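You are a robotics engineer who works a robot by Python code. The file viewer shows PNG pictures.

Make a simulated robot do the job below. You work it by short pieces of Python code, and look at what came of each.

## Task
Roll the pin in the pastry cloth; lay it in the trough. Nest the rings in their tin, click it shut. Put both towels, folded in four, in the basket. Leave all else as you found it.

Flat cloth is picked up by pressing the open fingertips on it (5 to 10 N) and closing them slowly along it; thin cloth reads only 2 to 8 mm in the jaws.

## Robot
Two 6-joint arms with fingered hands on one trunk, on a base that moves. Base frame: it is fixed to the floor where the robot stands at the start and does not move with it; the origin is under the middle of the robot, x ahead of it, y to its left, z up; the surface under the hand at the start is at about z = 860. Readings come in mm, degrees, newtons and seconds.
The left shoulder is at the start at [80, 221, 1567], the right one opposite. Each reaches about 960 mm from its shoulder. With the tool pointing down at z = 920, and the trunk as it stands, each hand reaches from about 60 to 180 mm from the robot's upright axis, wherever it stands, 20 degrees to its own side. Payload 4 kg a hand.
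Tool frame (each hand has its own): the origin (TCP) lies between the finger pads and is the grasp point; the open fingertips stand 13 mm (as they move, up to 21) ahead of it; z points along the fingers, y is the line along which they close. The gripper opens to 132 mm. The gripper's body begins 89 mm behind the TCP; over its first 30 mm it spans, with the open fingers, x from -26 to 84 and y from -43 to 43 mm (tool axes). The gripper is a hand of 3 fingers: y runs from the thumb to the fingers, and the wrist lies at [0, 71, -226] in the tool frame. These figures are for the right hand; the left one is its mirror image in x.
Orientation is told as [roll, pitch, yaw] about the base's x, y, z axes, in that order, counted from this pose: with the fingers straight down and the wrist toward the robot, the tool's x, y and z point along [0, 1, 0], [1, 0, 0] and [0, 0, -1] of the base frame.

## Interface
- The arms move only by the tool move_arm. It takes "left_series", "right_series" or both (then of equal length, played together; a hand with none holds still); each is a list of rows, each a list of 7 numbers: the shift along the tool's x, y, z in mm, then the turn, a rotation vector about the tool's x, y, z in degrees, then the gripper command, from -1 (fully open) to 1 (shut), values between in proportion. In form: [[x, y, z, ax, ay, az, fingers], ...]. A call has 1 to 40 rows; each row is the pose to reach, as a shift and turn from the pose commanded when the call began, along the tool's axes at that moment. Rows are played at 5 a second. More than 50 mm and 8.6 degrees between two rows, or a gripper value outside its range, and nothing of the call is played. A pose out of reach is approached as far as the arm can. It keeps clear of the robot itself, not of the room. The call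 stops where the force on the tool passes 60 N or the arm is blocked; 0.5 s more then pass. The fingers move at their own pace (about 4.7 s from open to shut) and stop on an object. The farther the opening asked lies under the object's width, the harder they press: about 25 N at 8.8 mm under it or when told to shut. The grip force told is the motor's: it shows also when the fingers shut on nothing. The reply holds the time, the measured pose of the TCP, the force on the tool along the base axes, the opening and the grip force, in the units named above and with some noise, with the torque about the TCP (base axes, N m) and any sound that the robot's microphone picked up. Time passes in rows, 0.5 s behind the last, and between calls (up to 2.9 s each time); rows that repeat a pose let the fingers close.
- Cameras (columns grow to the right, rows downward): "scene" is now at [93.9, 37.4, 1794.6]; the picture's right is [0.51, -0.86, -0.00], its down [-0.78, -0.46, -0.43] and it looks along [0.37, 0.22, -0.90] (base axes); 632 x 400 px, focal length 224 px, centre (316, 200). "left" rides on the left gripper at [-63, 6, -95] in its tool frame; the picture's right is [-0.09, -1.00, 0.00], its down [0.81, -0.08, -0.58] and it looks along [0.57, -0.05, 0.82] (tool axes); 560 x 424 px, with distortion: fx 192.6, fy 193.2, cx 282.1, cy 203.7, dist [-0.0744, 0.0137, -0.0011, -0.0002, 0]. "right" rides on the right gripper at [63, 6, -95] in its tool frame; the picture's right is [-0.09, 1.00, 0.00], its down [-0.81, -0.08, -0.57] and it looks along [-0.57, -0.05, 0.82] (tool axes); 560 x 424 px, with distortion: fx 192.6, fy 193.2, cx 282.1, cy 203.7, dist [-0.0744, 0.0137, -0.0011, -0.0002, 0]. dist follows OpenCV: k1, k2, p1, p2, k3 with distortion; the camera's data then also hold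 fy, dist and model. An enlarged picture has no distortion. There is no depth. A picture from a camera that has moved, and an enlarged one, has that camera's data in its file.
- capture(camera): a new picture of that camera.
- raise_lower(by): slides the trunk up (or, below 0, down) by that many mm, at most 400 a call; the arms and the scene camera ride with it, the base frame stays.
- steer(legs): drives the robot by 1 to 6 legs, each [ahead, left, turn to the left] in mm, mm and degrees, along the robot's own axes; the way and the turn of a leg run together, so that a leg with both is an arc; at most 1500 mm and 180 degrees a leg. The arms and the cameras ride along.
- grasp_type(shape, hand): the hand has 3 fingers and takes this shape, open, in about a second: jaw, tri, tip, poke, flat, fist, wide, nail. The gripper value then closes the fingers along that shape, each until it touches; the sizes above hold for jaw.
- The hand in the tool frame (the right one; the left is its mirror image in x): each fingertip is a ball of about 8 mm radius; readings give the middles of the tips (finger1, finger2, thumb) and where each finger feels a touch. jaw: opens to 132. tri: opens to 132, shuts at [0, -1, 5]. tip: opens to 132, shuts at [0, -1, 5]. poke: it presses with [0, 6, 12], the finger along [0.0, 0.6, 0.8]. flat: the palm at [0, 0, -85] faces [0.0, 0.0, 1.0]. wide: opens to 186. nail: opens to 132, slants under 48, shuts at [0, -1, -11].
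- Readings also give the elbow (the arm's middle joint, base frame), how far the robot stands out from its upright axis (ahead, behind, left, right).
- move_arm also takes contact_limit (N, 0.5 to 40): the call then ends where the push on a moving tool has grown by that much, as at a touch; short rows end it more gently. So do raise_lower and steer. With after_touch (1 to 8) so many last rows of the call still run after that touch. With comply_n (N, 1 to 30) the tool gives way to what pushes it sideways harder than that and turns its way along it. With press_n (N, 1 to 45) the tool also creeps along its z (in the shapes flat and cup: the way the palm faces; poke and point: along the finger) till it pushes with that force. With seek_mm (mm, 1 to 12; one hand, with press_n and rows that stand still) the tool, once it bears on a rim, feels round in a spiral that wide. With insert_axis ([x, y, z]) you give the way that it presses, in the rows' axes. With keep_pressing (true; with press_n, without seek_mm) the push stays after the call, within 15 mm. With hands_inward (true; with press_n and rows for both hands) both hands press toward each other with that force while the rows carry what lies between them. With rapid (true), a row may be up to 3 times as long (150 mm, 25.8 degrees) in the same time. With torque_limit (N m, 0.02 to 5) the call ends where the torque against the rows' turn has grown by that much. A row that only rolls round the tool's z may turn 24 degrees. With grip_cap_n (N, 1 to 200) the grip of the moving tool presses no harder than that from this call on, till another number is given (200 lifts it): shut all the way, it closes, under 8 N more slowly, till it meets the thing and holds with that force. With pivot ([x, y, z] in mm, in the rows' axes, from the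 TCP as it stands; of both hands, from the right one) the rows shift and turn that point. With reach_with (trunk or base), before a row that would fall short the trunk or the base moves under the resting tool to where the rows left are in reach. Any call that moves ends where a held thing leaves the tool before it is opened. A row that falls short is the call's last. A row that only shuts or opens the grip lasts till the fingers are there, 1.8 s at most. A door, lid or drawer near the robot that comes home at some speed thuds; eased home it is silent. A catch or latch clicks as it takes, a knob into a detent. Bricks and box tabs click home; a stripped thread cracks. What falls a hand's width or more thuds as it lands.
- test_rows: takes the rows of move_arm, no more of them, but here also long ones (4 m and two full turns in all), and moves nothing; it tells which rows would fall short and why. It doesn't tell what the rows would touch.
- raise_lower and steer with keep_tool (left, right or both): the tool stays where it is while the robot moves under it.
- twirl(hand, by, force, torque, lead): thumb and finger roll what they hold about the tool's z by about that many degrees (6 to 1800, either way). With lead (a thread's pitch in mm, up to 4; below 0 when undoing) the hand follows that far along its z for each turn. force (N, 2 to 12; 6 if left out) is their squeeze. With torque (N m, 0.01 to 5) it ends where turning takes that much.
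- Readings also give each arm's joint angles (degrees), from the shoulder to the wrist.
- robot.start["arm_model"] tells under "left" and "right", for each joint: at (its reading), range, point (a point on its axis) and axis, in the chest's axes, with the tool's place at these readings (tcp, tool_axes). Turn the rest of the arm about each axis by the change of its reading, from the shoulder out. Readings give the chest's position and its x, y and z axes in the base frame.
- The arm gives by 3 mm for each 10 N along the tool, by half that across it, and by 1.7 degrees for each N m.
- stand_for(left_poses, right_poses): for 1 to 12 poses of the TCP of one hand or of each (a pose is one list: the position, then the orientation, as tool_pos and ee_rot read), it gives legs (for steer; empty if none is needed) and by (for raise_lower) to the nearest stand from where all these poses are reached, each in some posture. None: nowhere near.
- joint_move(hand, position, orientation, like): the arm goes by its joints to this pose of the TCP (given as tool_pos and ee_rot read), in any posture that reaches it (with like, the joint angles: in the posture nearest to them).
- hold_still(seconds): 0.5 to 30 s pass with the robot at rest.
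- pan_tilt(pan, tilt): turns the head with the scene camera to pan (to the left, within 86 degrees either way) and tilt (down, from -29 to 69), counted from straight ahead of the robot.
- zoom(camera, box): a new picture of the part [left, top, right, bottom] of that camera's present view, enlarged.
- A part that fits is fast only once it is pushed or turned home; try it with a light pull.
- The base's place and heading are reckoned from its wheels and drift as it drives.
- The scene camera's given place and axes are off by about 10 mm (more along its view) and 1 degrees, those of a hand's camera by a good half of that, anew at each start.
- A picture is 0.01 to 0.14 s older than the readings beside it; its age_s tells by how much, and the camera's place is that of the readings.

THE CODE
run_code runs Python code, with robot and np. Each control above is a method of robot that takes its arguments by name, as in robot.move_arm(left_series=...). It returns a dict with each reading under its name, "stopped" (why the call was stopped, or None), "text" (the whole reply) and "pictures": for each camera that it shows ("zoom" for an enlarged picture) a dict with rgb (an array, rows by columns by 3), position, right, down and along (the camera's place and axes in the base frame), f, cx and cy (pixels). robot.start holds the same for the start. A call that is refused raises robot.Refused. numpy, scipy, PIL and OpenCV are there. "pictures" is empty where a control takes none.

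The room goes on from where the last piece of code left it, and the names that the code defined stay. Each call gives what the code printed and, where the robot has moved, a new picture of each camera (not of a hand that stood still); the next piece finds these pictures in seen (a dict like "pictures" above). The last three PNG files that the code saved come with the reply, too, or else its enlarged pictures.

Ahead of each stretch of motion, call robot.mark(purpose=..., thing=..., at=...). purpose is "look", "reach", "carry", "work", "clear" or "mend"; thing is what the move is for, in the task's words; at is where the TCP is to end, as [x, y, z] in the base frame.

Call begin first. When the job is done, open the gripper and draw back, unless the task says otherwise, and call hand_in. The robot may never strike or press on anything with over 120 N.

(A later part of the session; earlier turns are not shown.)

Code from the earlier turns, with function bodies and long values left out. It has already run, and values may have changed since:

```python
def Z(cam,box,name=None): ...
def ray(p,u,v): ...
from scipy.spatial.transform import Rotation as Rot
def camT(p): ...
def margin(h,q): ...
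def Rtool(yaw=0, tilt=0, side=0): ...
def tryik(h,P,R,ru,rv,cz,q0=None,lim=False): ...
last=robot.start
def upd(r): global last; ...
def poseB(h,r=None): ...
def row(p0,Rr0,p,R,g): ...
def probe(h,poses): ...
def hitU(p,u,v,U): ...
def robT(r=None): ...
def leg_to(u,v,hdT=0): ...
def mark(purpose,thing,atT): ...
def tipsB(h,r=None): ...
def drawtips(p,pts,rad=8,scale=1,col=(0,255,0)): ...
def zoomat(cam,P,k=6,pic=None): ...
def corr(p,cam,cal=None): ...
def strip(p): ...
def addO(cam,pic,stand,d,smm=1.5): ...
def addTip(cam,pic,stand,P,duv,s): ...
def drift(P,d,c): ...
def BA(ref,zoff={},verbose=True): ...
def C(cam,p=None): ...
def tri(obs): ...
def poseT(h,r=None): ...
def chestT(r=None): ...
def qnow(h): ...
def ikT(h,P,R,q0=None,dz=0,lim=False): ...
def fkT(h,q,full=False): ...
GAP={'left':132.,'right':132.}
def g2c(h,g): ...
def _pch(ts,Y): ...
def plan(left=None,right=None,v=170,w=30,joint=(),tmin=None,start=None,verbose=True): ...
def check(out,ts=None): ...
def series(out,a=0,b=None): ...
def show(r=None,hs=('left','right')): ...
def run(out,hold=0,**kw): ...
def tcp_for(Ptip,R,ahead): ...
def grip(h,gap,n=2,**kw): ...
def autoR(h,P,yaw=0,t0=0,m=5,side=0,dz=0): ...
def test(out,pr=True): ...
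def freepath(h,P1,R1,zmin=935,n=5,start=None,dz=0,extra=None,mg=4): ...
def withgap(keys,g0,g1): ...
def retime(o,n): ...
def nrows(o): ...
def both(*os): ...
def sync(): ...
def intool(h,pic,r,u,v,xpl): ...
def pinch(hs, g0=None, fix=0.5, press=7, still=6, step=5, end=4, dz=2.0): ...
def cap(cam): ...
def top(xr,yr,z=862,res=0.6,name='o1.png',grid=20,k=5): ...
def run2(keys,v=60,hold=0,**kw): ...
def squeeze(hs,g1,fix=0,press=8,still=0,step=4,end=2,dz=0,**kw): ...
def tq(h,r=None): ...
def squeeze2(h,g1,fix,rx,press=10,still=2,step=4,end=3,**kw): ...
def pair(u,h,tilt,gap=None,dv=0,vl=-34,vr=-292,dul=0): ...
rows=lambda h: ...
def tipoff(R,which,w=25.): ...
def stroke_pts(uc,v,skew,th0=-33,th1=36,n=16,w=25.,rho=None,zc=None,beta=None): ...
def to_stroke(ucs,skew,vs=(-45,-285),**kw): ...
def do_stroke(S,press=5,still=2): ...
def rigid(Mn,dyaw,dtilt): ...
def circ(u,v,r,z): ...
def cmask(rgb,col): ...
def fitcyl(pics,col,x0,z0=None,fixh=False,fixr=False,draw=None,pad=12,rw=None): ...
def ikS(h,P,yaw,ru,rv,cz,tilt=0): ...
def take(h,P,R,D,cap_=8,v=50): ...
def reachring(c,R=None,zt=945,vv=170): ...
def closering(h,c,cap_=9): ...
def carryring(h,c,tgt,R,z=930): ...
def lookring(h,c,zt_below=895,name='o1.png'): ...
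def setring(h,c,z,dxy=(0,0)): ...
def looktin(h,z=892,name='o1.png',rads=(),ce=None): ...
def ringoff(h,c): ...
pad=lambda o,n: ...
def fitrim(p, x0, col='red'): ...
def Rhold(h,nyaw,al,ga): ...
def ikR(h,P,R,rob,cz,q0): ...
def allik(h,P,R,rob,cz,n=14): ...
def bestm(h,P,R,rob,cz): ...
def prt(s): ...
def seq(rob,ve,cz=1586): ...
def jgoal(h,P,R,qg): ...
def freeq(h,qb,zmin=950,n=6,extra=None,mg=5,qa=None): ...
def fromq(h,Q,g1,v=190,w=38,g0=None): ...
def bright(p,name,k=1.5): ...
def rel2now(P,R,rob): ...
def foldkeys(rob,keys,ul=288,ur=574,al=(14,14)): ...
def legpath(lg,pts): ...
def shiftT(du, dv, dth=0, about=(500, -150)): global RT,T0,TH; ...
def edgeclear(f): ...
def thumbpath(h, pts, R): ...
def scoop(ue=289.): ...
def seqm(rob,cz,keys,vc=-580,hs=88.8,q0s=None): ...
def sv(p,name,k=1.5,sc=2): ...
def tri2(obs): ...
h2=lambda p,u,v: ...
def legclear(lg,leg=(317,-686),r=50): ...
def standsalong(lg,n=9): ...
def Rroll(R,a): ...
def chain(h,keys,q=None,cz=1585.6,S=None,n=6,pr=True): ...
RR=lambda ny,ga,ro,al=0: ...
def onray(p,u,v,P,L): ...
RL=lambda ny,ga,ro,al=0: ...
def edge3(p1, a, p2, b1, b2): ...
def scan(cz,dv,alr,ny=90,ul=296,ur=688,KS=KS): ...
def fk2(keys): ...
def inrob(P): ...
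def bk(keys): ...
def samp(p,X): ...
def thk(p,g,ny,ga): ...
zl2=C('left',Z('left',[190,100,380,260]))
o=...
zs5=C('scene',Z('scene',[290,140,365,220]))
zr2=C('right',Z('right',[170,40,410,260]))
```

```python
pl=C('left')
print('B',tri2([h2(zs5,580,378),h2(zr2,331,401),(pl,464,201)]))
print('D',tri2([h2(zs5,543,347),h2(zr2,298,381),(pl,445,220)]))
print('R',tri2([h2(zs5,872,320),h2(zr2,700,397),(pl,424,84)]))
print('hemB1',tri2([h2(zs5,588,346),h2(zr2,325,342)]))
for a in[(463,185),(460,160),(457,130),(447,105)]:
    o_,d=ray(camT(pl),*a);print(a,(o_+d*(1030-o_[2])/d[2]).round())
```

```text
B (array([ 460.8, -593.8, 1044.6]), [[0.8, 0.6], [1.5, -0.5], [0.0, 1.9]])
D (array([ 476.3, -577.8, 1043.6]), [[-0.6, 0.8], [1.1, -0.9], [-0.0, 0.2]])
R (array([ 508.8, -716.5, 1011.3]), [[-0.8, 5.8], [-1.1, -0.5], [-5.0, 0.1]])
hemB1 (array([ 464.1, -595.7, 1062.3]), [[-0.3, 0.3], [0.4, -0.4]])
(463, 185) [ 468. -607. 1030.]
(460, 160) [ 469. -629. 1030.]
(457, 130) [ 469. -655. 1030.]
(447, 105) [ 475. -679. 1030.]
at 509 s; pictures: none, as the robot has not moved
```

```python
for ny,ga in[(-42,72),(-35,72),(-50,72)]:
    RGR=RR(ny,ga,90);X=np.array([471,-612,1065.]);PG=X-4.5*RGR[:,2]
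    pre=PG-78*RGR[:,2]-6*RGR[:,1]
    o=plan(right=[((372,-600,1085),RR(ny/2,73,90),62),(pre,RGR,70),(PG-5*RGR[:,1],RGR,70)],v=[90,90,55],w=26)
    print(ny,pre.round(),test(o))
    q=ikT('right',PG,RGR,ikT('right',pre,RGR)[0])[0];print(fkT('right',q,True)[2].round()[2:])
print(fkT('left',qnow('left'),True)[2].round()[2:]);Pl,Rl=poseT('left');print('left cam',Pl+Rl@[-63,6,-95],'right cam',PG+RGR@[63,6,-95],pre+RGR@[63,6,-95])
```

```text
right rows 19 keys [6, 11, 19] min margin -8.0 at 19 [-40.   11.7  75.8 -72.2 -42.2 180. ] ikerr 0.0 max dq 55 end q [-40.   11.7  75.8 -72.2 -42.2 180. ] zmin 1066 wrist umax 264 zmin 1133
right hand would fall short: row 9, 10, 11, 12, 13, 14, 15, 16, 17, 18, 19 (row 9: the arm would meet the other arm; short by 4.0 mm and 1.0 degrees; another posture of the arm reaches the last pose; with reach_with the robot looks for a place from which the rows are in reach)
-42 [ 417. -555. 1090.] False
[[   2. -739. 1187.]
 [  84. -669. 1145.]
 [ 261. -518. 1136.]
 [ 329. -519. 1120.]]
right rows 17 keys [5, 9, 17] min margin -1.3 at 17 [-38.3   7.6  81.  -67.2 -34.4 173.3] ikerr 0.0 max dq 48 end q [-38.3   7.6  81.  -67.2 -34.4 173.3] zmin 1066 wrist umax 254 zmin 1133
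-35 [ 410. -562. 1090.] True
[[ -15. -758. 1180.]
 [  70. -690. 1140.]
 [ 251. -545. 1136.]
 [ 319. -537. 1120.]]
right rows 19 keys [6, 11, 19] min margin -14.1 at 19 [-41.3  16.9  68.6 -75.9 -50.6 186.1] ikerr 0.0 max dq 58 end q [-41.3  16.9  68.6 -75.9 -50.6 186.1] zmin 1066 wrist umax 280 zmin 1133
right hand would fall short: row 4, 5, 8, 9, 10, 11, 12, 13, 14, 15, 16, 17, 18, 19 (row 4: the arm can't take that pose from this posture; short by 12.0 mm and 5.0 degrees; another posture of the arm reaches the last pose; with reach_with the robot looks for a place from which the rows are in reach)
-50 [ 425. -548. 1090.] False
[[  24. -716. 1198.]
 [ 104. -645. 1152.]
 [ 276. -490. 1136.]
 [ 343. -500. 1120.]]
[[  37. -411. 1194.]
 [ 143. -449. 1218.]
 [ 331. -516. 1338.]
 [ 359. -535. 1277.]]
left cam [ 382.7 -620.5 1230. ] right cam [ 418.1 -558.3 1155.7] [ 375.  -497.6 1179.8]
at 509 s; pictures: scene
```

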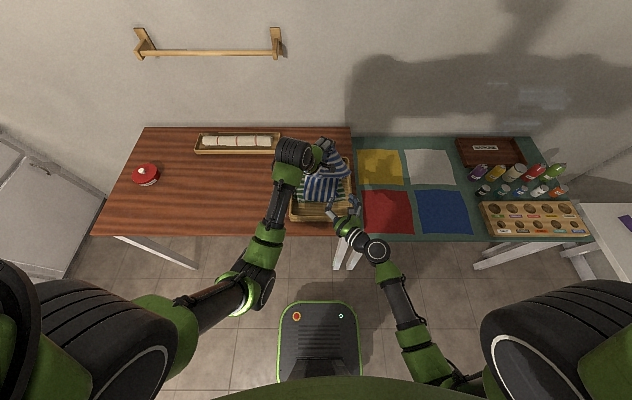

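```python
def qs(o,h):
    q=qnow(h);Q=[]
    for P,R in zip(*o[h][:2]):
        q,e=ikT(h,P,R,q);Q.append(q)
    return np.array(Q)
X=np.array([471,-612,1065.])
for ga in(80,84,88,92):
    RGR=RR(-42,ga,90);PG=X-4.5*RGR[:,2];pre=PG-78*RGR[:,2]-6*RGR[:,1]
    o=plan(right=[((368,-615,1075),RR(-14,ga,90),62),(pre,RGR,70),(PG-5*RGR[:,1],RGR,70)],v=[80,80,55],w=20,verbose=False)
    Q=qs(o,'right');print(ga,'maxdq',np.abs(np.diff(Q,axis=0)).max().round(),Q[::2,3].round(),Q[::2,4].round(),Q[-1].round())
```

```text
80 maxdq 90.0 [ 73.  67. -42. -78. -81. -83. -85. -85. -86. -87. -87.] [-31. -19.  -7. -22. -38. -49. -53. -50. -47. -44. -43.] [-41.  13.  69. -87. -43. 190.]
84 maxdq 46.0 [73. 72. 47. 83. 89. 90. 89. 88. 87. 86. 85.] [-31. -22.  -4.  14.  30.  44.  53.  52.  50.  46.  44.] [-41.  13.  65.  85.  44.  15.]
88 maxdq 49.0 [ 73.  74. 108.  63.  78.  82.  82.  81.  80.  79.  78.] [-31. -22.  -2.  16.  31.  46.  54.  54.  51.  48.  46.] [-41.  14.  61.  78.  45.  20.]
92 maxdq 90.0 [ 73.  75.  98. 222. 241. 253. 256. 255. 254. 253. 251. 251.] [-31. -24.  -8. -12. -25. -40. -52. -57. -55. -51. -49. -47.] [ -41.   16.   57.  251.  -47. -155.]
at 509 s; pictures: none, as the robot has not moved
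```

```python
RGR=RR(-42,84,90);PG=X-4.5*RGR[:,2];pre=PG-78*RGR[:,2]-6*RGR[:,1]
qb,e=jgoal('right',pre,RGR,[-45,5,75,88,52,15]);print(qb,e)
Q=freeq('right',qb,zmin=1040,n=5)
o=fromq('right',Q,70,v=70,w=16)
print(o['right'][0][::3].round());Qs=qs(o,'right');print(np.abs(np.diff(Qs,axis=0)).max(),Qs[-1])
mark('mend','blue towel',pre)
if test(o):
    r=run(o)
    zs5=C('scene',Z('scene',[290,140,365,220]));sv(zs5,'z3.png',1.5)
    zr2=C('right',Z('right',[170,40,410,260]));sv(zr2,'z2.png',1.9)
```

```text
[-51.1  12.8  67.6  88.7  53.3  12.2] 0.00039446777731679065
[[ 345. -660. 1075.]
 [ 359. -645. 1073.]
 [ 377. -623. 1070.]
 [ 390. -604. 1069.]
 [ 401. -586. 1069.]
 [ 408. -569. 1071.]
 [ 413. -554. 1073.]]
6.566817608014375 [-51.1  12.8  67.6  88.7  53.3  12.2]
  right T [ 414.1 -552.  1074.5] z-axis [ 74. -67. -10.] F [ 1.   1.  -0.2] gap 68.8 grip 0.0 q [-51.4  12.   69.1  88.9  53.7  11.9]
  t 513.4 chest z 1547.8 stopped None {"right joints allow a turn about the tool's z of": [70.0, -40.0]}
at 513 s; pictures: scene, right, z3.png, z2.png
```

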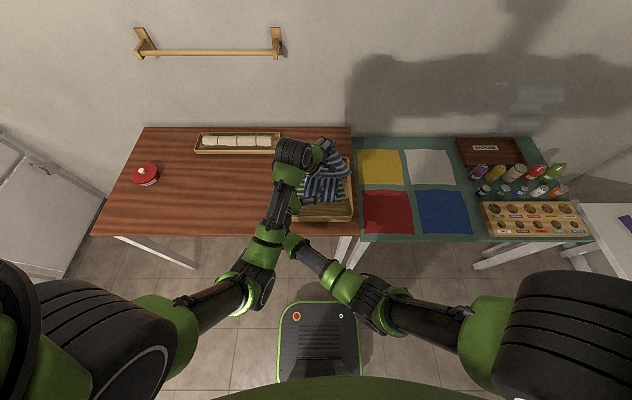

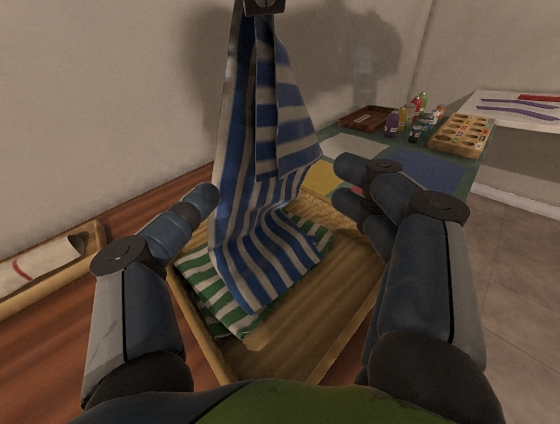

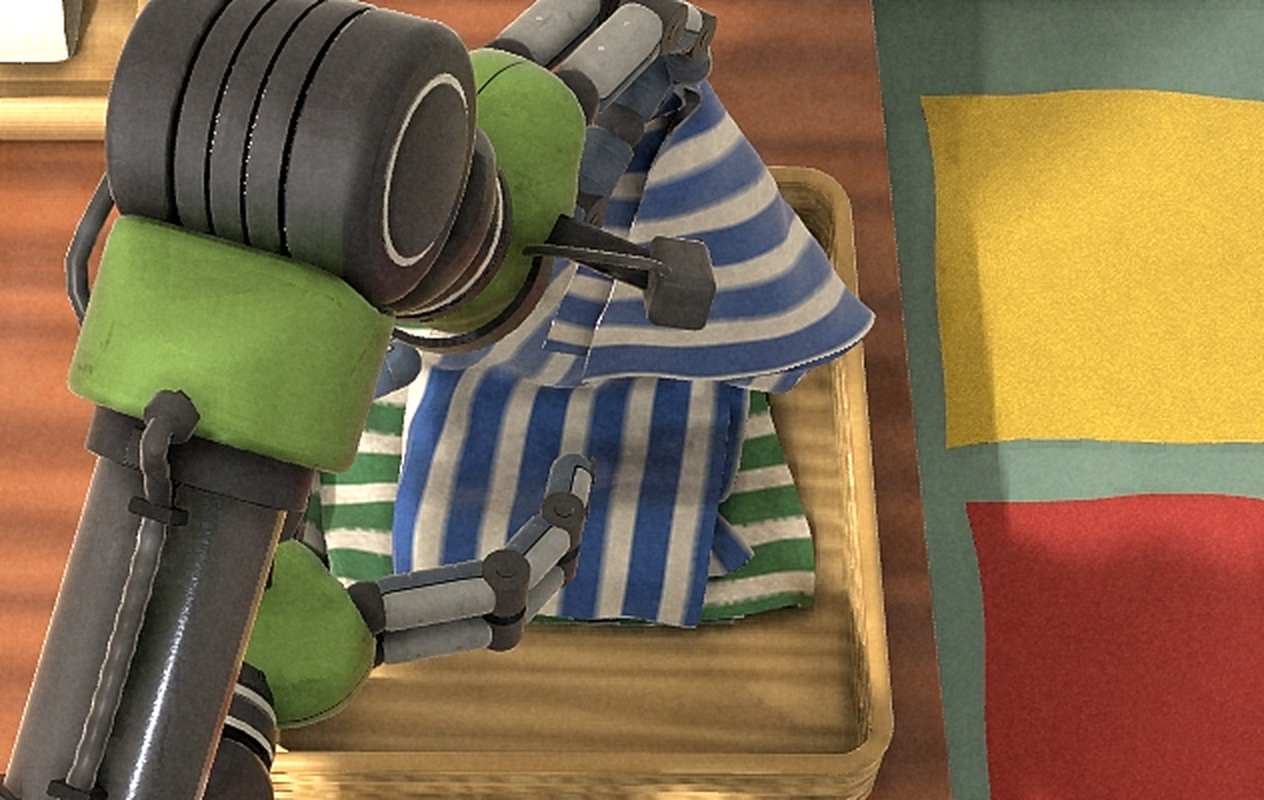

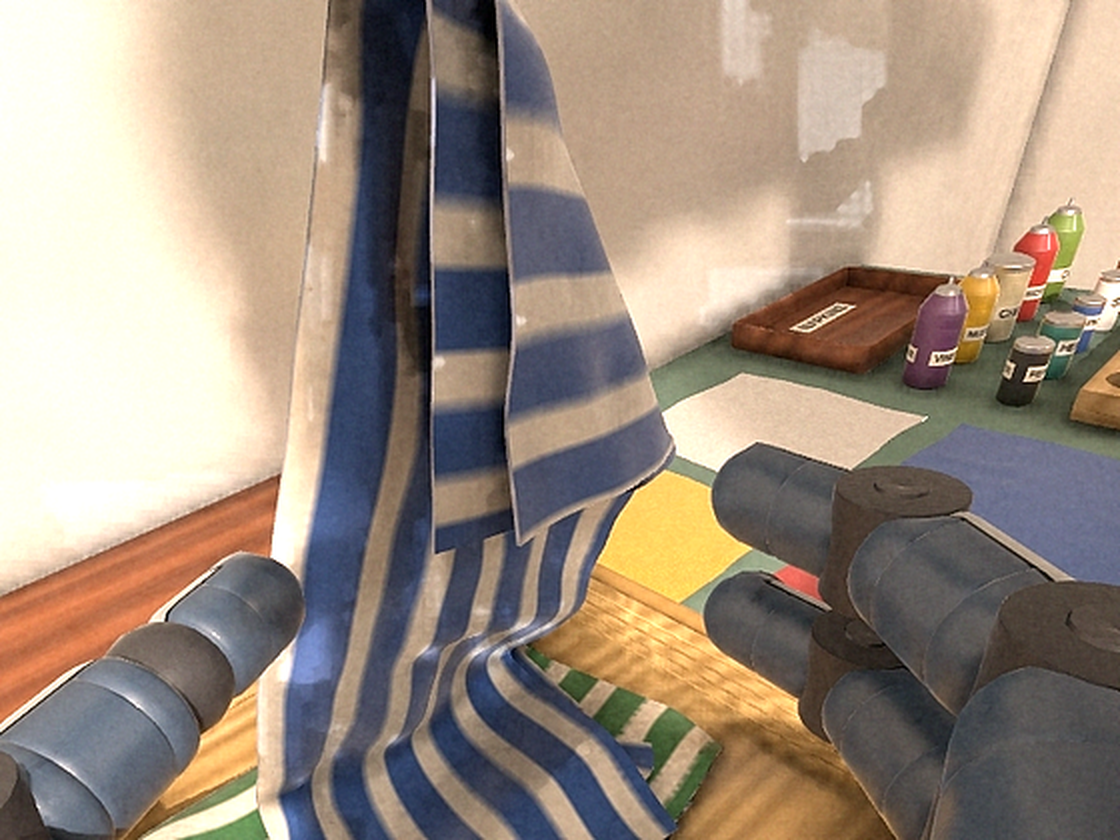

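```python
Pt,Rt=poseT('right');pl=cap('left')
for k,ob in(('B',[h2(zs5,583,380),h2(zr2,519,543)]),('D',[h2(zs5,546,348),h2(zr2,436,552)]),('B1',[h2(zs5,590,348),h2(zr2,512,470)]),('R',[h2(zs5,875,318),h2(zr2,675,450)])):
    X_,e=tri2(ob);print(k,X_,(Rt.T@(X_-Pt)).round(),e)
zl2=C('left',Z('left',[280,130,480,280]));sv(zl2,'z1.png',1.7)
```

```text
B [ 458.7 -593.9 1046.2] [-22.   1.  64.] [[0.4, 0.9], [-1.3, -0.8]]
D [ 476.2 -579.2 1043.3] [-24. -21.  67.] [[0.5, 0.8], [-1.3, -0.6]]
B1 [ 460.8 -596.2 1065.4] [-2.  1. 65.] [[0.3, 0.7], [-1.0, -0.6]]
R [ 508.1 -719.1 1011.4] [-44.  61. 187.] [[1.8, 7.7], [-6.1, -4.9]]
at 513 s; pictures: z1.png
```

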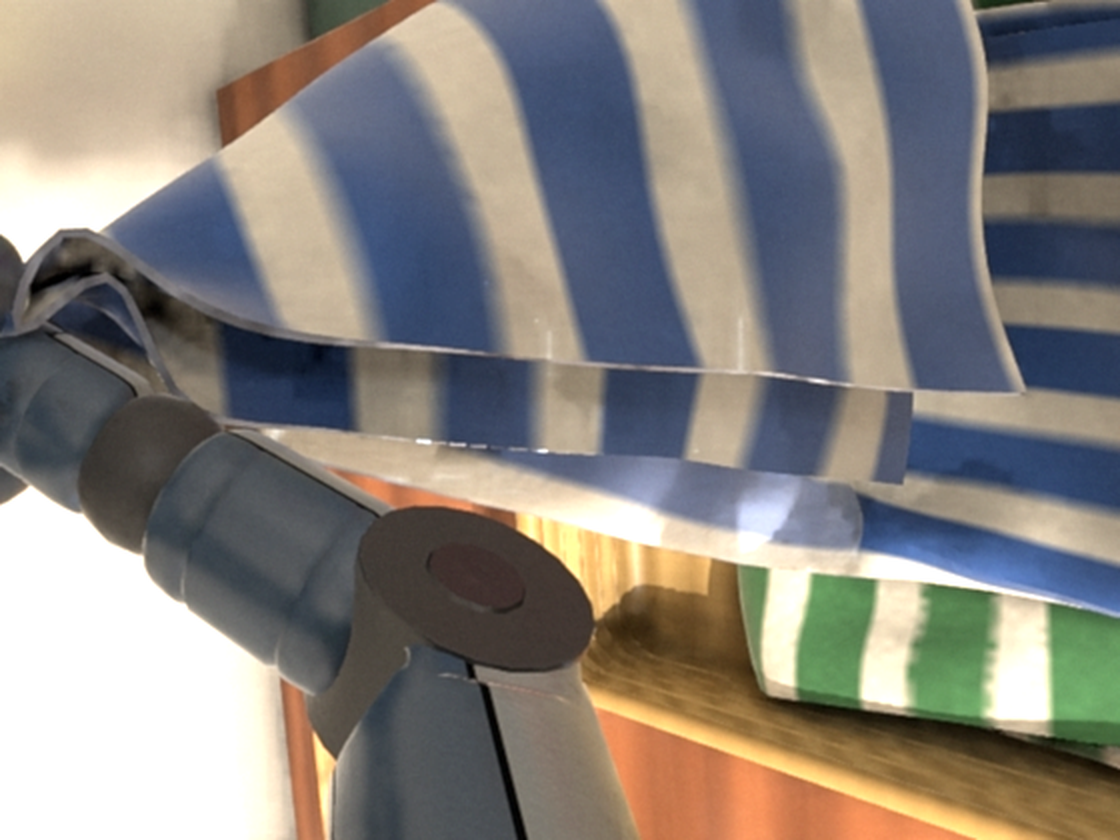

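```python
for a in[(315,150),(295,350),(275,550),(260,700)]:
    X_=edge3(zr2,a,zl2,(420,495),(760,568));print(a,X_.round(),(Rt.T@(X_-Pt)).round())
```

```text
(315, 150) [ 513. -593. 1130.] [ 66. -37.  95.]
(295, 350) [ 524. -578. 1088.] [ 23. -54.  97.]
(275, 550) [ 538. -558. 1028.] [-37. -78. 101.]
(260, 700) [ 554. -537.  963.] [-101. -105.  105.]
at 513 s; pictures: none, as the robot has not moved
```

```python
P2=Pt+Rt@np.array([0,1,81]);mark('mend','blue towel',P2)
o=plan(right=[(P2,RGR,58),(P2+Rt@[0,2,0],RGR,0)],v=55)
if test(o): r=run(o,hold=3);print(r['right_fingertips'])
zs5=C('scene',Z('scene',[290,140,365,220]));sv(zs5,'z3.png',1.5)
zr2=C('right',Z('right',[190,90,390,260]));sv(zr2,'z2.png',1.9)
```

```text
right rows 19 keys [8, 19] min margin 56.2 at 1 [-50.8  12.8  67.8  88.6  53.1  12.4] ikerr 0.0 max dq 2 end q [-40.9  12.9  66.2  85.2  43.4  14.7] zmin 1066 wrist umax 259 zmin 1090
  right T [ 471.7 -609.3 1065.9] z-axis [ 74. -67. -10.] F [ 1.4  2.  -0.5] gap 11.5 grip 24.8 q [-41.   12.1  67.6  85.3  43.5  14.5]
  t 519.3 chest z 1547.8 stopped None {'left_mean force': [-2.16, 1.06, 0.7], 'right_mean force': [0.41, 2.48, -0.38], "right joints allow a turn about the tool's z of": [70.0, -150.0]}
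[[11.8, 8.5, 3.2], [-12.2, 9.7, 2.8], [-0.8, -7.2, 0.8]]
at 519 s; pictures: scene, right, z3.png, z2.png
```

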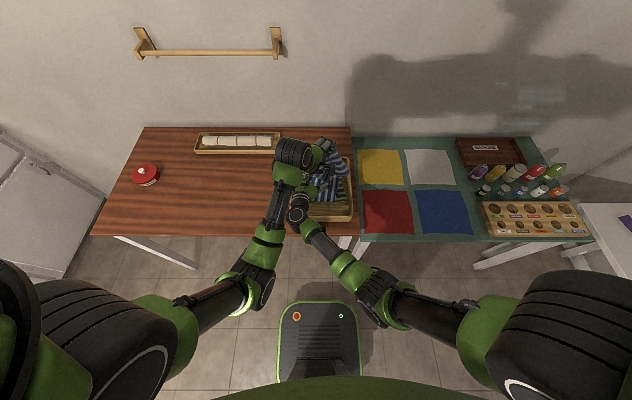

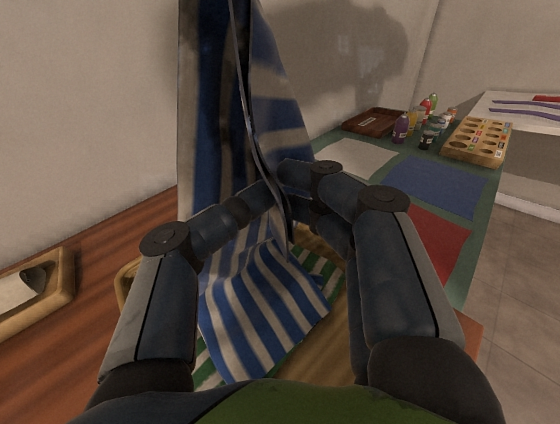

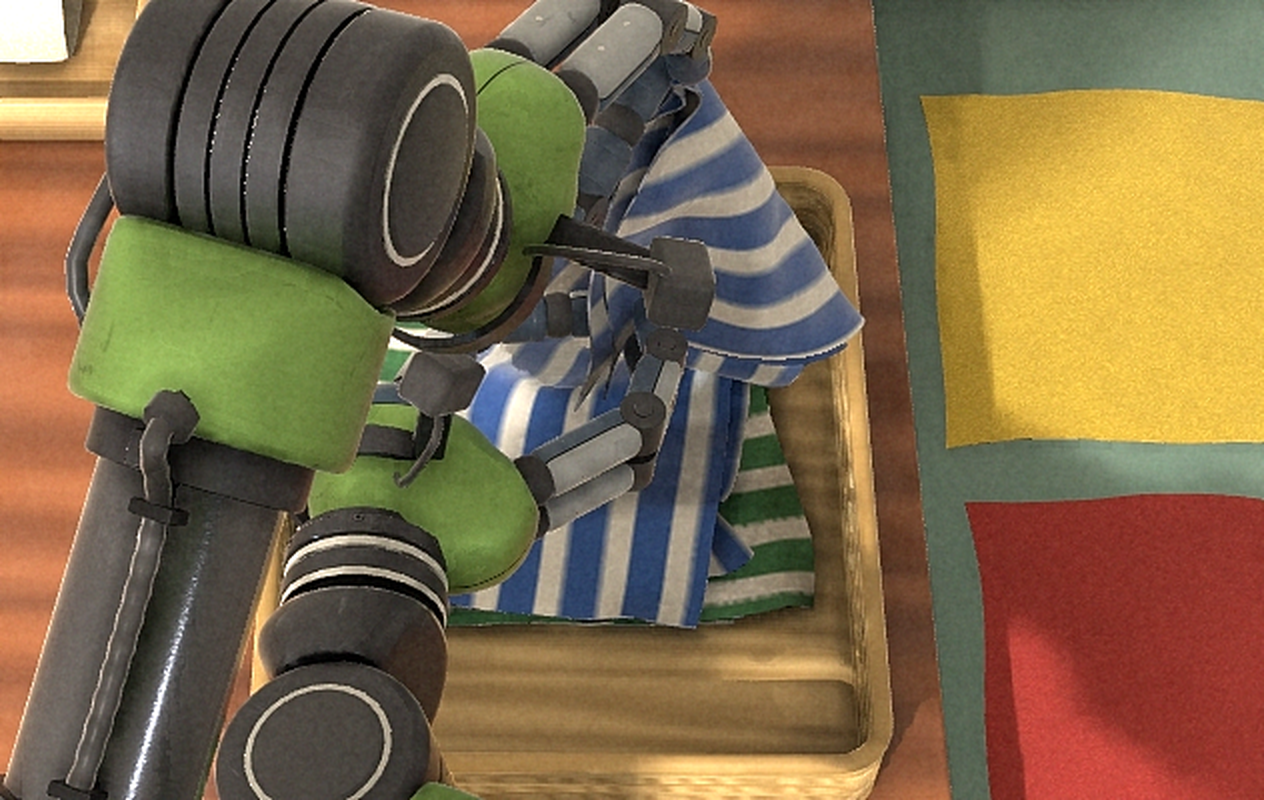

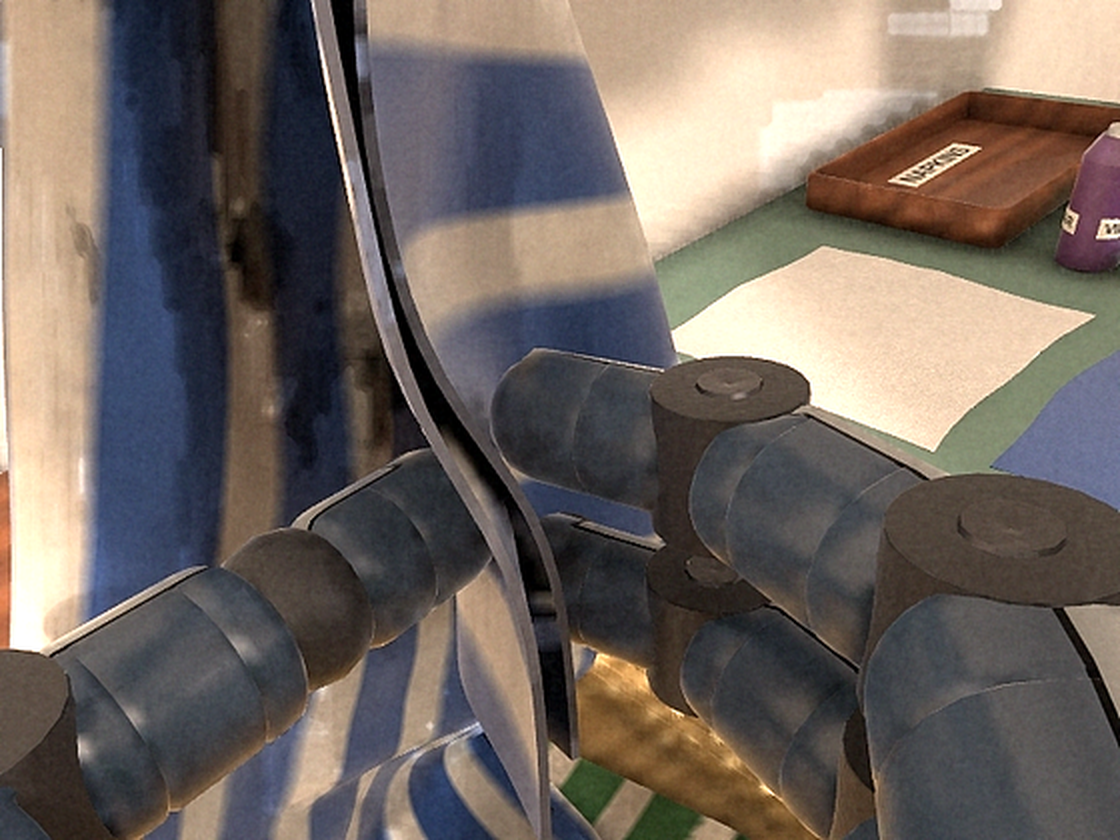

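```python
from scipy.spatial.transform import Slerp
PRg=np.array([478,-655,1205.]);RRg=Rhold('right',0,24,78)
qb,e=jgoal('right',PRg,RRg,[-10,0,115,10,-80,-10]);print(qb,e)
Q=freeq('right',qb,zmin=1060,n=6)
oR=fromq('right',Q,0,v=70,w=22);Ps,Rs,G=oR['right'];n=len(Ps)-1
Pl,Rl=poseT('left');d0=Pl-Ps[0];d1=np.array([0,128,0.])
s=np.linspace(0,1,n+1);sl=np.clip(s/0.8,0,1);sl=sl*sl*(3-2*sl)
rv=np.cross(d0,d1);ang=np.arctan2(np.linalg.norm(rv),d0@d1);rv/=np.linalg.norm(rv)
D=np.array([Rot.from_rotvec(rv*ang*t).apply(d0)/np.linalg.norm(d0)*(np.linalg.norm(d0)*(1-t)+128*t-5*np.sin(np.pi*t)) for t in sl])
PL=Ps+D;RLs=Slerp([0,1],Rot.from_matrix([Rl,Rhold('left',-45,0,76)]))(sl).as_matrix()
o={'left':(PL,RLs,np.zeros(n+1)),'right':(Ps,Rs,np.zeros(n+1))}
check(o);print(np.c_[Ps,PL][::3].round())
print('cam dist',[round(np.linalg.norm(Ps[i]+Rs[i]@[63,6,-95]-PL[i]-RLs[i]@[-63,6,-95])) for i in range(0,n+1,2)])
print(test(o))
```

```text
[ -8.9   3.6 116.9  12.5 -83.2  -9.6] 0.00445330781449693
left rows 30 keys None min margin 20.6 at 7 [-14.5  14.6 108.4  11.1 -94.4 -17.8] ikerr 0.0 max dq 2 end q [ -2.9  10.4 110.2  23.6 -92.3 -35.6] zmin 1170 wrist umax 345 zmin 1294
right rows 30 keys None min margin 30.1 at 30 [ -8.9   3.6 116.9  12.5 -83.2  -9.6] ikerr 0.0 max dq 5 end q [ -8.9   3.6 116.9  12.5 -83.2  -9.6] zmin 1066 wrist umax 291 zmin 1079
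[[ 472. -609. 1066.  489. -614. 1190.]
 [ 474. -612. 1074.  492. -609. 1197.]
 [ 478. -617. 1086.  495. -591. 1206.]
 [ 481. -621. 1100.  497. -566. 1208.]
 [ 483. -626. 1115.  496. -541. 1202.]
 [ 484. -630. 1130.  493. -523. 1189.]
 [ 485. -635. 1145.  489. -513. 1176.]
 [ 484. -640. 1161.  485. -513. 1170.]
 [ 483. -645. 1177.  483. -517. 1177.]
 [ 480. -651. 1193.  480. -523. 1193.]
 [ 478. -655. 1205.  478. -527. 1205.]]
cam dist [114, 113, 110, 106, 101, 99, 99, 103, 108, 114, 120, 124, 127, 128, 129, 129]
True
at 519 s; pictures: scene
```

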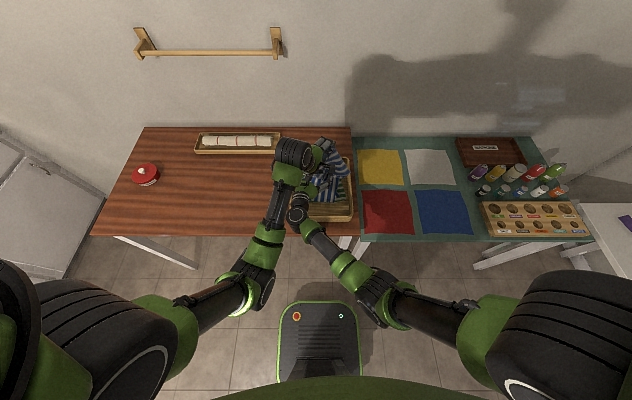

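```python
prog=(Ps[:,2]-Ps[0,2])/(Ps[-1,2]-Ps[0,2])
sl=np.clip(prog**0.85,0,1)
D=np.array([Rot.from_rotvec(rv*ang*t).apply(d0)/np.linalg.norm(d0)*(np.linalg.norm(d0)*(1-t)+128*t-5*np.sin(np.pi*t)) for t in sl])
PL=Ps+D;RLs=Slerp([0,1],Rot.from_matrix([Rl,Rhold('left',-45,0,76)]))(sl).as_matrix()
o={'left':(PL,RLs,np.zeros(n+1)),'right':(Ps,Rs,np.zeros(n+1))}
cd=[round(np.linalg.norm(Ps[i]+Rs[i]@[63,6,-95]-PL[i]-RLs[i]@[-63,6,-95])) for i in range(0,n+1,2)];print(cd,PL[::4,2].round())
mark('mend','blue towel',(478,-591,1205))
if min(cd)>85 and test(o):
    r=run(o)
    zs5=C('scene',Z('scene',[280,130,370,220]));sv(zs5,'z3.png',1.5)
```

```text
[114, 110, 104, 101, 101, 101, 103, 106, 109, 112, 115, 118, 121, 124, 127, 129] [1190. 1199. 1208. 1213. 1215. 1214. 1211. 1206.]
  left T [ 478.3 -527.2 1205. ] z-axis [ 69. -68. -24.] F [-1.7  1.8  1.3] gap 5.4 grip 25.1 q [ -3.3  10.1 111.1  23.1 -92.6 -35.4]
  right T [ 479.  -654.9 1205.6] z-axis [ 89.  41. -19.] F [-1.5  0.4  0.7] gap 8.6 grip 25.3 q [ -8.7   3.4 117.7  12.6 -83.9  -9.9]
  t 526.0 chest z 1547.8 stopped None {"left joints allow a turn about the tool's z of": [110.0, -220.0], "right joints allow a turn about the tool's z of": [180.0, -140.0]}
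at 527 s; pictures: scene, right, left, z3.png
```

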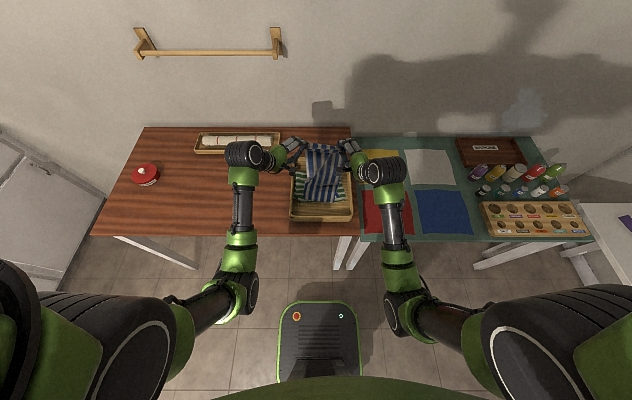

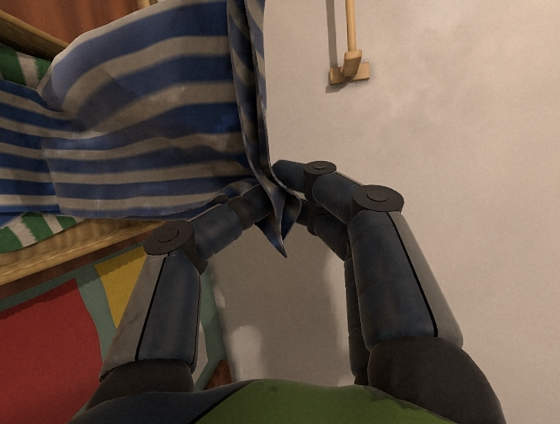

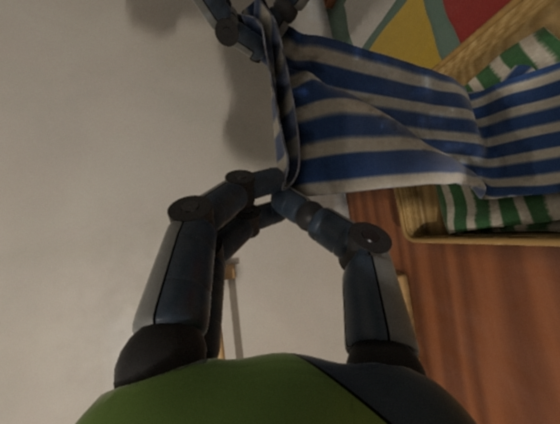

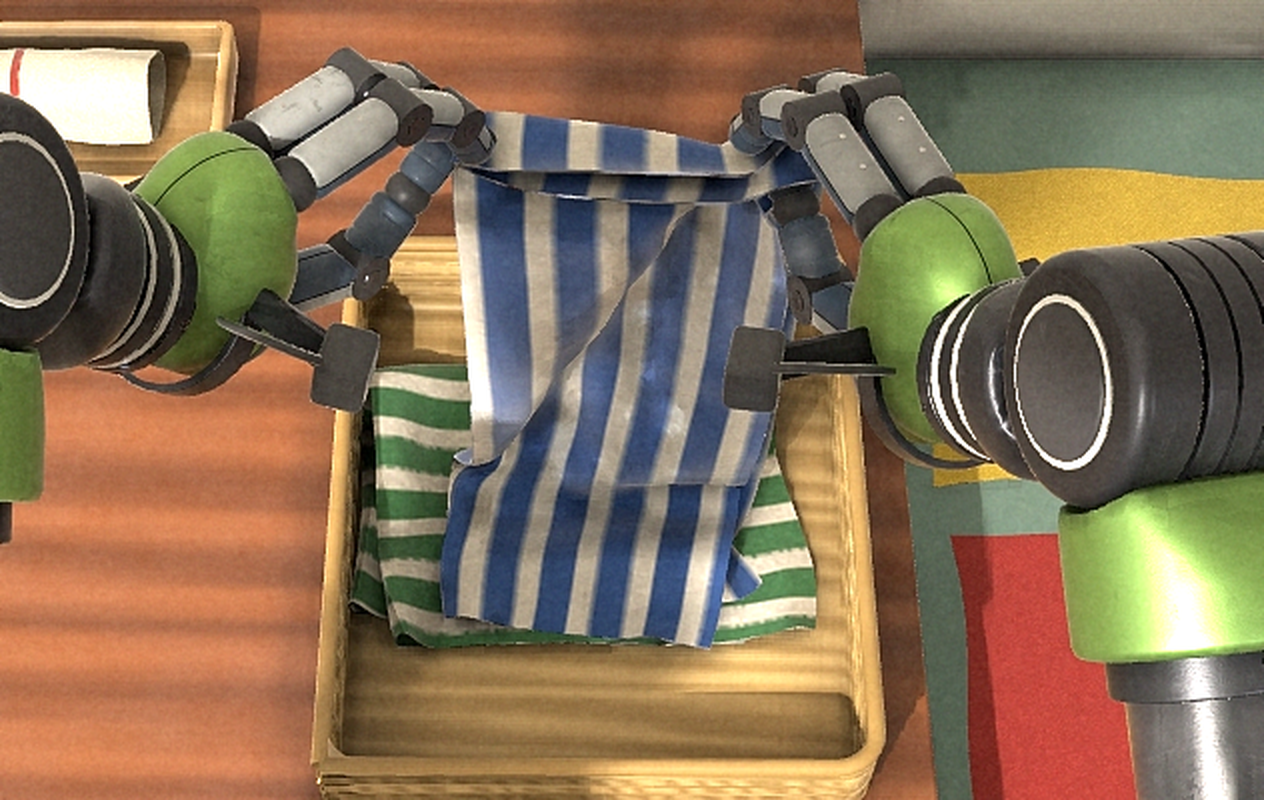

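```python
print(GAP, robT)
for h in ['left','right']: print(h, poseT(h))
print(last['text'])
```

```text
{'left': 0.0, 'right': 0.0} <function robT at 0x7f464097bd80>
left (array([ 478.3, -527.2, 1205. ]), array([[ 0.7,  0.2,  0.7],
       [ 0.7, -0.2, -0.7],
       [ 0. ,  1. , -0.2]]))
right (array([ 479. , -654.9, 1205.6]), array([[-0.4,  0.2,  0.9],
       [ 0.9,  0. ,  0.4],
       [ 0.1,  1. , -0.2]]))
time_s: 526.0
left_tool_pos: [635.8, -298.3, 1205.0]
left_ee_rot: [0.9, -75.9, -23.8]
left_contact_force: [-2.2, 1.0, 1.3]
left_torque: [0.08, -0.08, -0.13]
left_finger_gap: 5.4
left_gripper_force: 25.1
left_shape: jaw
left_fingertips: [[-11.8, 7.7, 2.7], [12.2, 2.6, 2.3], [-0.8, -0.8, -1.0]]
left_joint angles: [-3.3, 10.1, 0.0, 111.1, 23.1, -92.6, -35.4]
left_elbow: [153.0, -325.0, 1185.0]
right_tool_pos: [684.4, -416.4, 1205.6]
right_ee_rot: [22.9, -77.8, 23.3]
right_contact_force: [-1.5, -0.2, 0.7]
right_torque: [-0.06, 0.08, -0.04]
right_finger_gap: 8.6
right_gripper_force: 25.3
right_shape: jaw
right_fingertips: [[12.0, 6.3, 2.8], [-12.4, 6.8, 3.0], [0.5, -4.1, -1.2]]
right_joint angles: [-8.7, 3.4, 0.0, 117.7, 12.6, -83.9, -9.9]
right_elbow: [276.0, -735.0, 1176.0]
left joints allow a turn about the tool's z of: [110.0, -220.0]
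right joints allow a turn about the tool's z of: [180.0, -140.0]
trunk travel left (down, up): [-800.0, 40.0]
robot x, y, heading: [64.8, -597.6, 22.8]
stands out: [660.0, 290.0, 300.0, 300.0]
chest position: [69.7, -591.8, 1547.8]
chest axes: [[0.923, 0.3848, -0.0023], [-0.3848, 0.923, 0.0], [0.0021, 0.0009, 1.0]]
head pan, tilt: [0.0, 60.0]
at 527 s; pictures: none, as the robot has not moved
```

```python
ps=cap('scene');pl=cap('left');pr_=cap('right')
sv(ps,'o1.png');sv(pl,'o2.png');sv(pr_,'o3.png')
```

```text
at 527 s; pictures: o1.png, o2.png, o3.png
```

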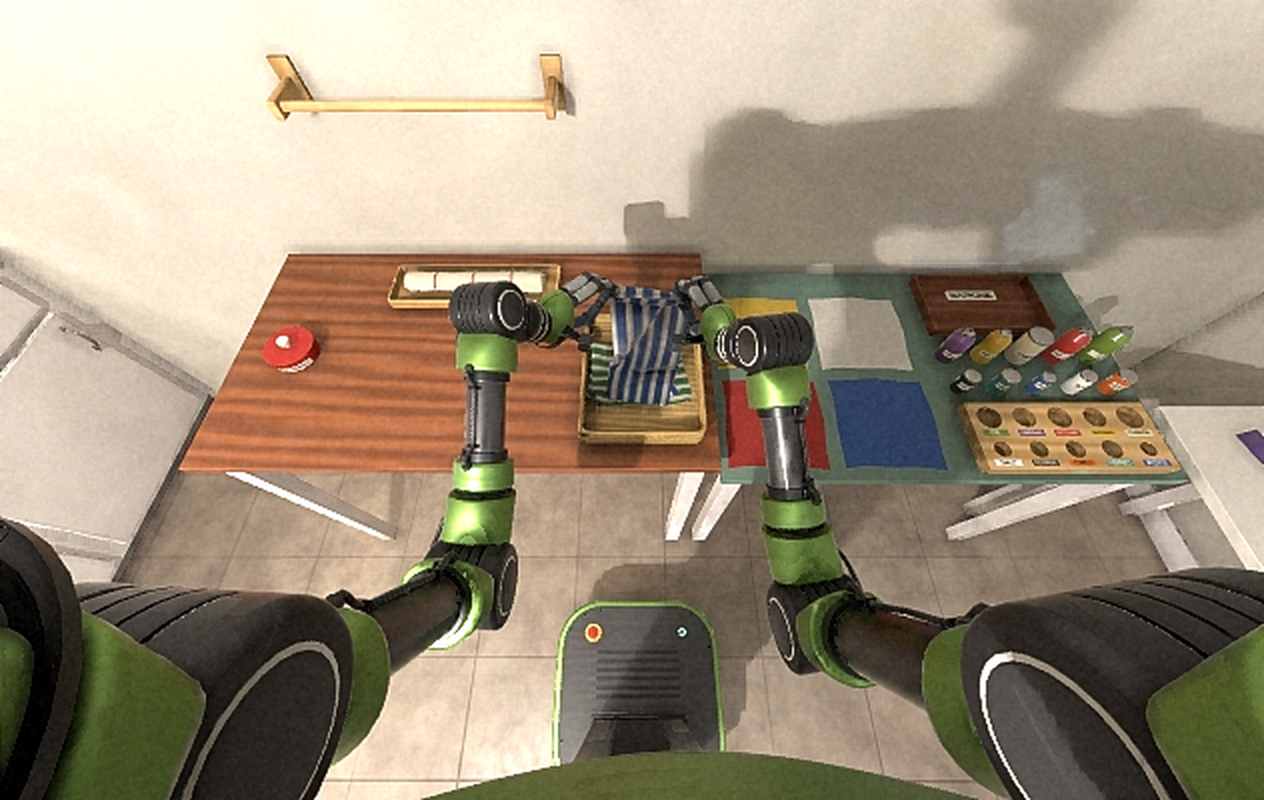

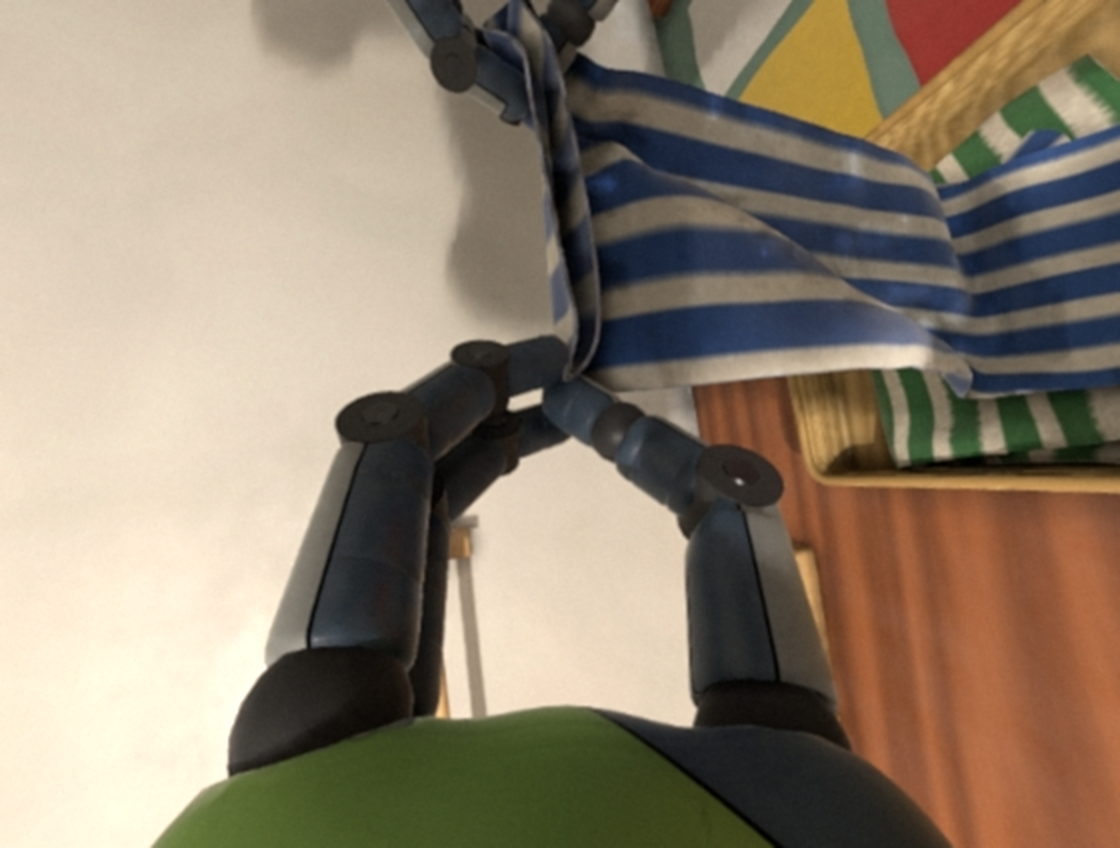

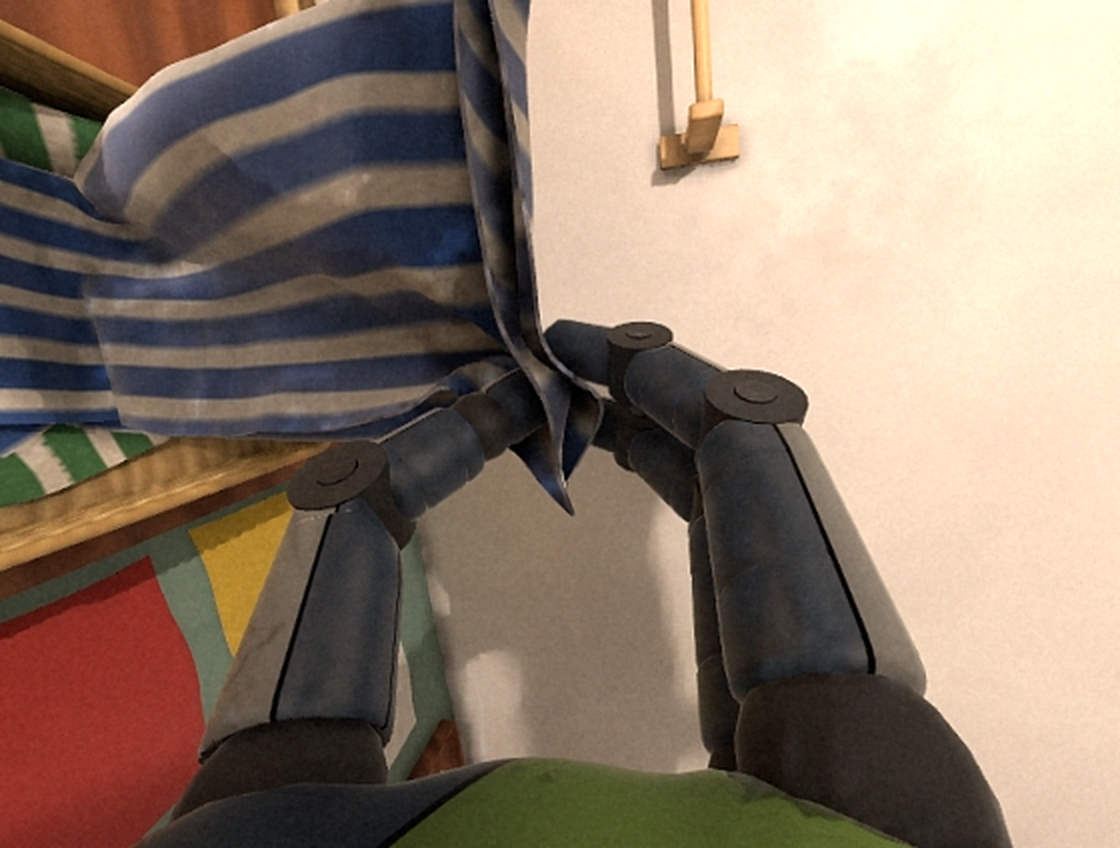

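```python
def kk(u,z,ga,dl=4,vl=-527,vr=-655,ny=-45):
    return {'left':((u,vl,z+dl),Rhold('left',ny,0,ga)),'right':((u,vr,z),Rhold('right',0,24,ga+2))}
seq=[(470,1290,80),(420,1338,86),(365,1338,88),(385,1308,82),(448,1282,76),(535,1215,68),(615,1135,62),(650,1090,58),(625,1055,56),(560,1000,46),(490,948,34),(452,910,22)]
for S in [tuple(robT()),(-195,-590,0.75)]:
  for h in ['left','right']:
    print(S,h)
    chain(h,[kk(*s)[h] for s in seq],S=S)
print(robot.start['arm_model']['left'].keys() if isinstance(robot.start['arm_model']['left'],dict) else '')
```

```text
(np.float64(-163.28803796674958), np.float64(-590.2164305699346), np.float64(0.75)) left
[ 470. -527. 1294.] err 0 m 20 [ -2.  11. 116.  27. -95. -34.]
[ 420. -527. 1342.] err 0 m 18 [ -1.   6. 128.  31. -97. -31.]
[ 365. -527. 1342.] err 0 m 10 [ -0.  -3. 137.  32. -95. -31.]
[ 385. -527. 1312.] err 0 m 11 [ -2.   0. 132.  28. -98. -31.]
[ 448. -527. 1286.] err 0 m 15 [  -3.   10.  119.   24. -100.  -33.]
[ 535. -527. 1219.] err 0 m 16 [ -4.  21.  96.  18. -95. -37.]
[ 615. -527. 1139.] err 0 m 22 [ -5.  34.  64.  15. -81. -41.]
[ 650. -527. 1094.] err 0 m 35 [ -5.  45.  38.  12. -70. -43.]
[ 625. -527. 1059.] err 0 m 37 [ -6.  41.  41.  11. -70. -43.]
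[ 560. -527. 1004.] err 0 m 37 [ -8.  33.  49.   4. -78. -38.]
[ 490. -527.  952.] err 0 m 29 [-12.  28.  53.  -3. -86. -33.]
[ 452. -527.  914.] err 0 m 26 [-16.  31.  42.  -9. -89. -28.]
(np.float64(-163.28803796674958), np.float64(-590.2164305699346), np.float64(0.75)) right
[ 470. -655. 1290.] err 0 m 24 [-10.   4. 123.  11. -85.  -9.]
[ 420. -655. 1338.] err 0 m 12 [-12.  -2. 135.   9. -86.  -8.]
[ 365. -655. 1338.] err 0 m 5 [-15. -11. 142.   7. -82.  -7.]
[ 385. -655. 1308.] err 0 m 5 [-13.  -8. 137.   9. -86.  -6.]
[ 448. -655. 1282.] err 0 m 11 [-10.   2. 125.  12. -90.  -7.]
[ 535. -655. 1215.] err 0 m 25 [ -8.  14. 103.  14. -87.  -9.]
[ 615. -655. 1135.] err 0 m 29 [ -6.  26.  73.  16. -77. -13.]
[ 650. -655. 1090.] err 0 m 39 [ -6.  36.  52.  17. -70. -16.]
[ 625. -655. 1055.] err 0 m 45 [ -6.  32.  53.  17. -69. -16.]
[ 560. -655. 1000.] err 0 m 39 [ -6.  27.  56.  18. -76. -13.]
[ 490. -655.  948.] err 0 m 31 [ -7.  23.  57.  19. -84. -10.]
[ 452. -655.  910.] err 0 m 27 [ -6.  27.  45.  20. -88.  -9.]
(-195, -590, 0.75) left
[ 470. -527. 1294.] err 0 m 21 [ -2.  16. 110.  27. -94. -34.]
[ 420. -527. 1342.] err 0 m 20 [ -1.  10. 122.  31. -95. -31.]
[ 365. -527. 1342.] err 0 m 15 [ -1.   2. 132.  32. -95. -31.]
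[ 385. -527. 1312.] err 0 m 16 [ -2.   5. 126.  28. -97. -32.]
[ 448. -527. 1286.] err 0 m 16 [ -3.  14. 113.  24. -99. -33.]
[ 535. -527. 1219.] err 0 m 17 [ -4.  25.  88.  18. -92. -38.]
[ 615. -527. 1139.] err 0 m 25 [ -4.  40.  53.  15. -77. -43.]
[ 650. -527. 1094.] err 22 m 12 [ -5.  57.  15.  13. -59. -46.]
[ 625. -527. 1059.] err 20 m -7 [ -6.  48.  30.  11. -65. -43.]
[ 560. -527. 1004.] err 2 m -10 [ -8.  62.  -8.   5. -49. -41.]
[ 490. -527.  952.] err 0 m -17 [-12.  61. -15.  -4. -52. -31.]
[ 452. -527.  914.] err 0 m -15 [-15.  47.  12.  -9. -75. -27.]
(-195, -590, 0.75) right
[ 470. -655. 1290.] err 0 m 30 [ -9.   8. 117.  12. -84. -10.]
[ 420. -655. 1338.] err 0 m 18 [-11.   3. 129.  10. -85.  -9.]
[ 365. -655. 1338.] err 0 m 9 [-13.  -6. 138.   8. -82.  -8.]
[ 385. -655. 1308.] err 0 m 10 [-12.  -3. 133.  10. -86.  -7.]
[ 448. -655. 1282.] err 0 m 16 [ -9.   7. 120.  12. -89.  -8.]
[ 535. -655. 1215.] err 0 m 26 [ -7.  18.  96.  14. -86. -10.]
[ 615. -655. 1135.] err 0 m 31 [ -6.  32.  64.  16. -74. -14.]
[ 650. -655. 1090.] err 0 m 34 [ -5.  44.  36.  18. -63. -19.]
[ 625. -655. 1055.] err 0 m 35 [ -5.  41.  38.  18. -63. -18.]
[ 560. -655. 1000.] err 0 m 37 [ -6.  34.  44.  18. -72. -15.]
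[ 490. -655.  948.] err 0 m 35 [ -6.  30.  45.  19. -80. -12.]
[ 452. -655.  910.] err 0 m 25 [ -6.  37.  27.  20. -81. -12.]
dict_keys(['at', 'range', 'point', 'axis', 'slides', 'tcp', 'tool_axes'])
at 527 s; pictures: none, as the robot has not moved
```

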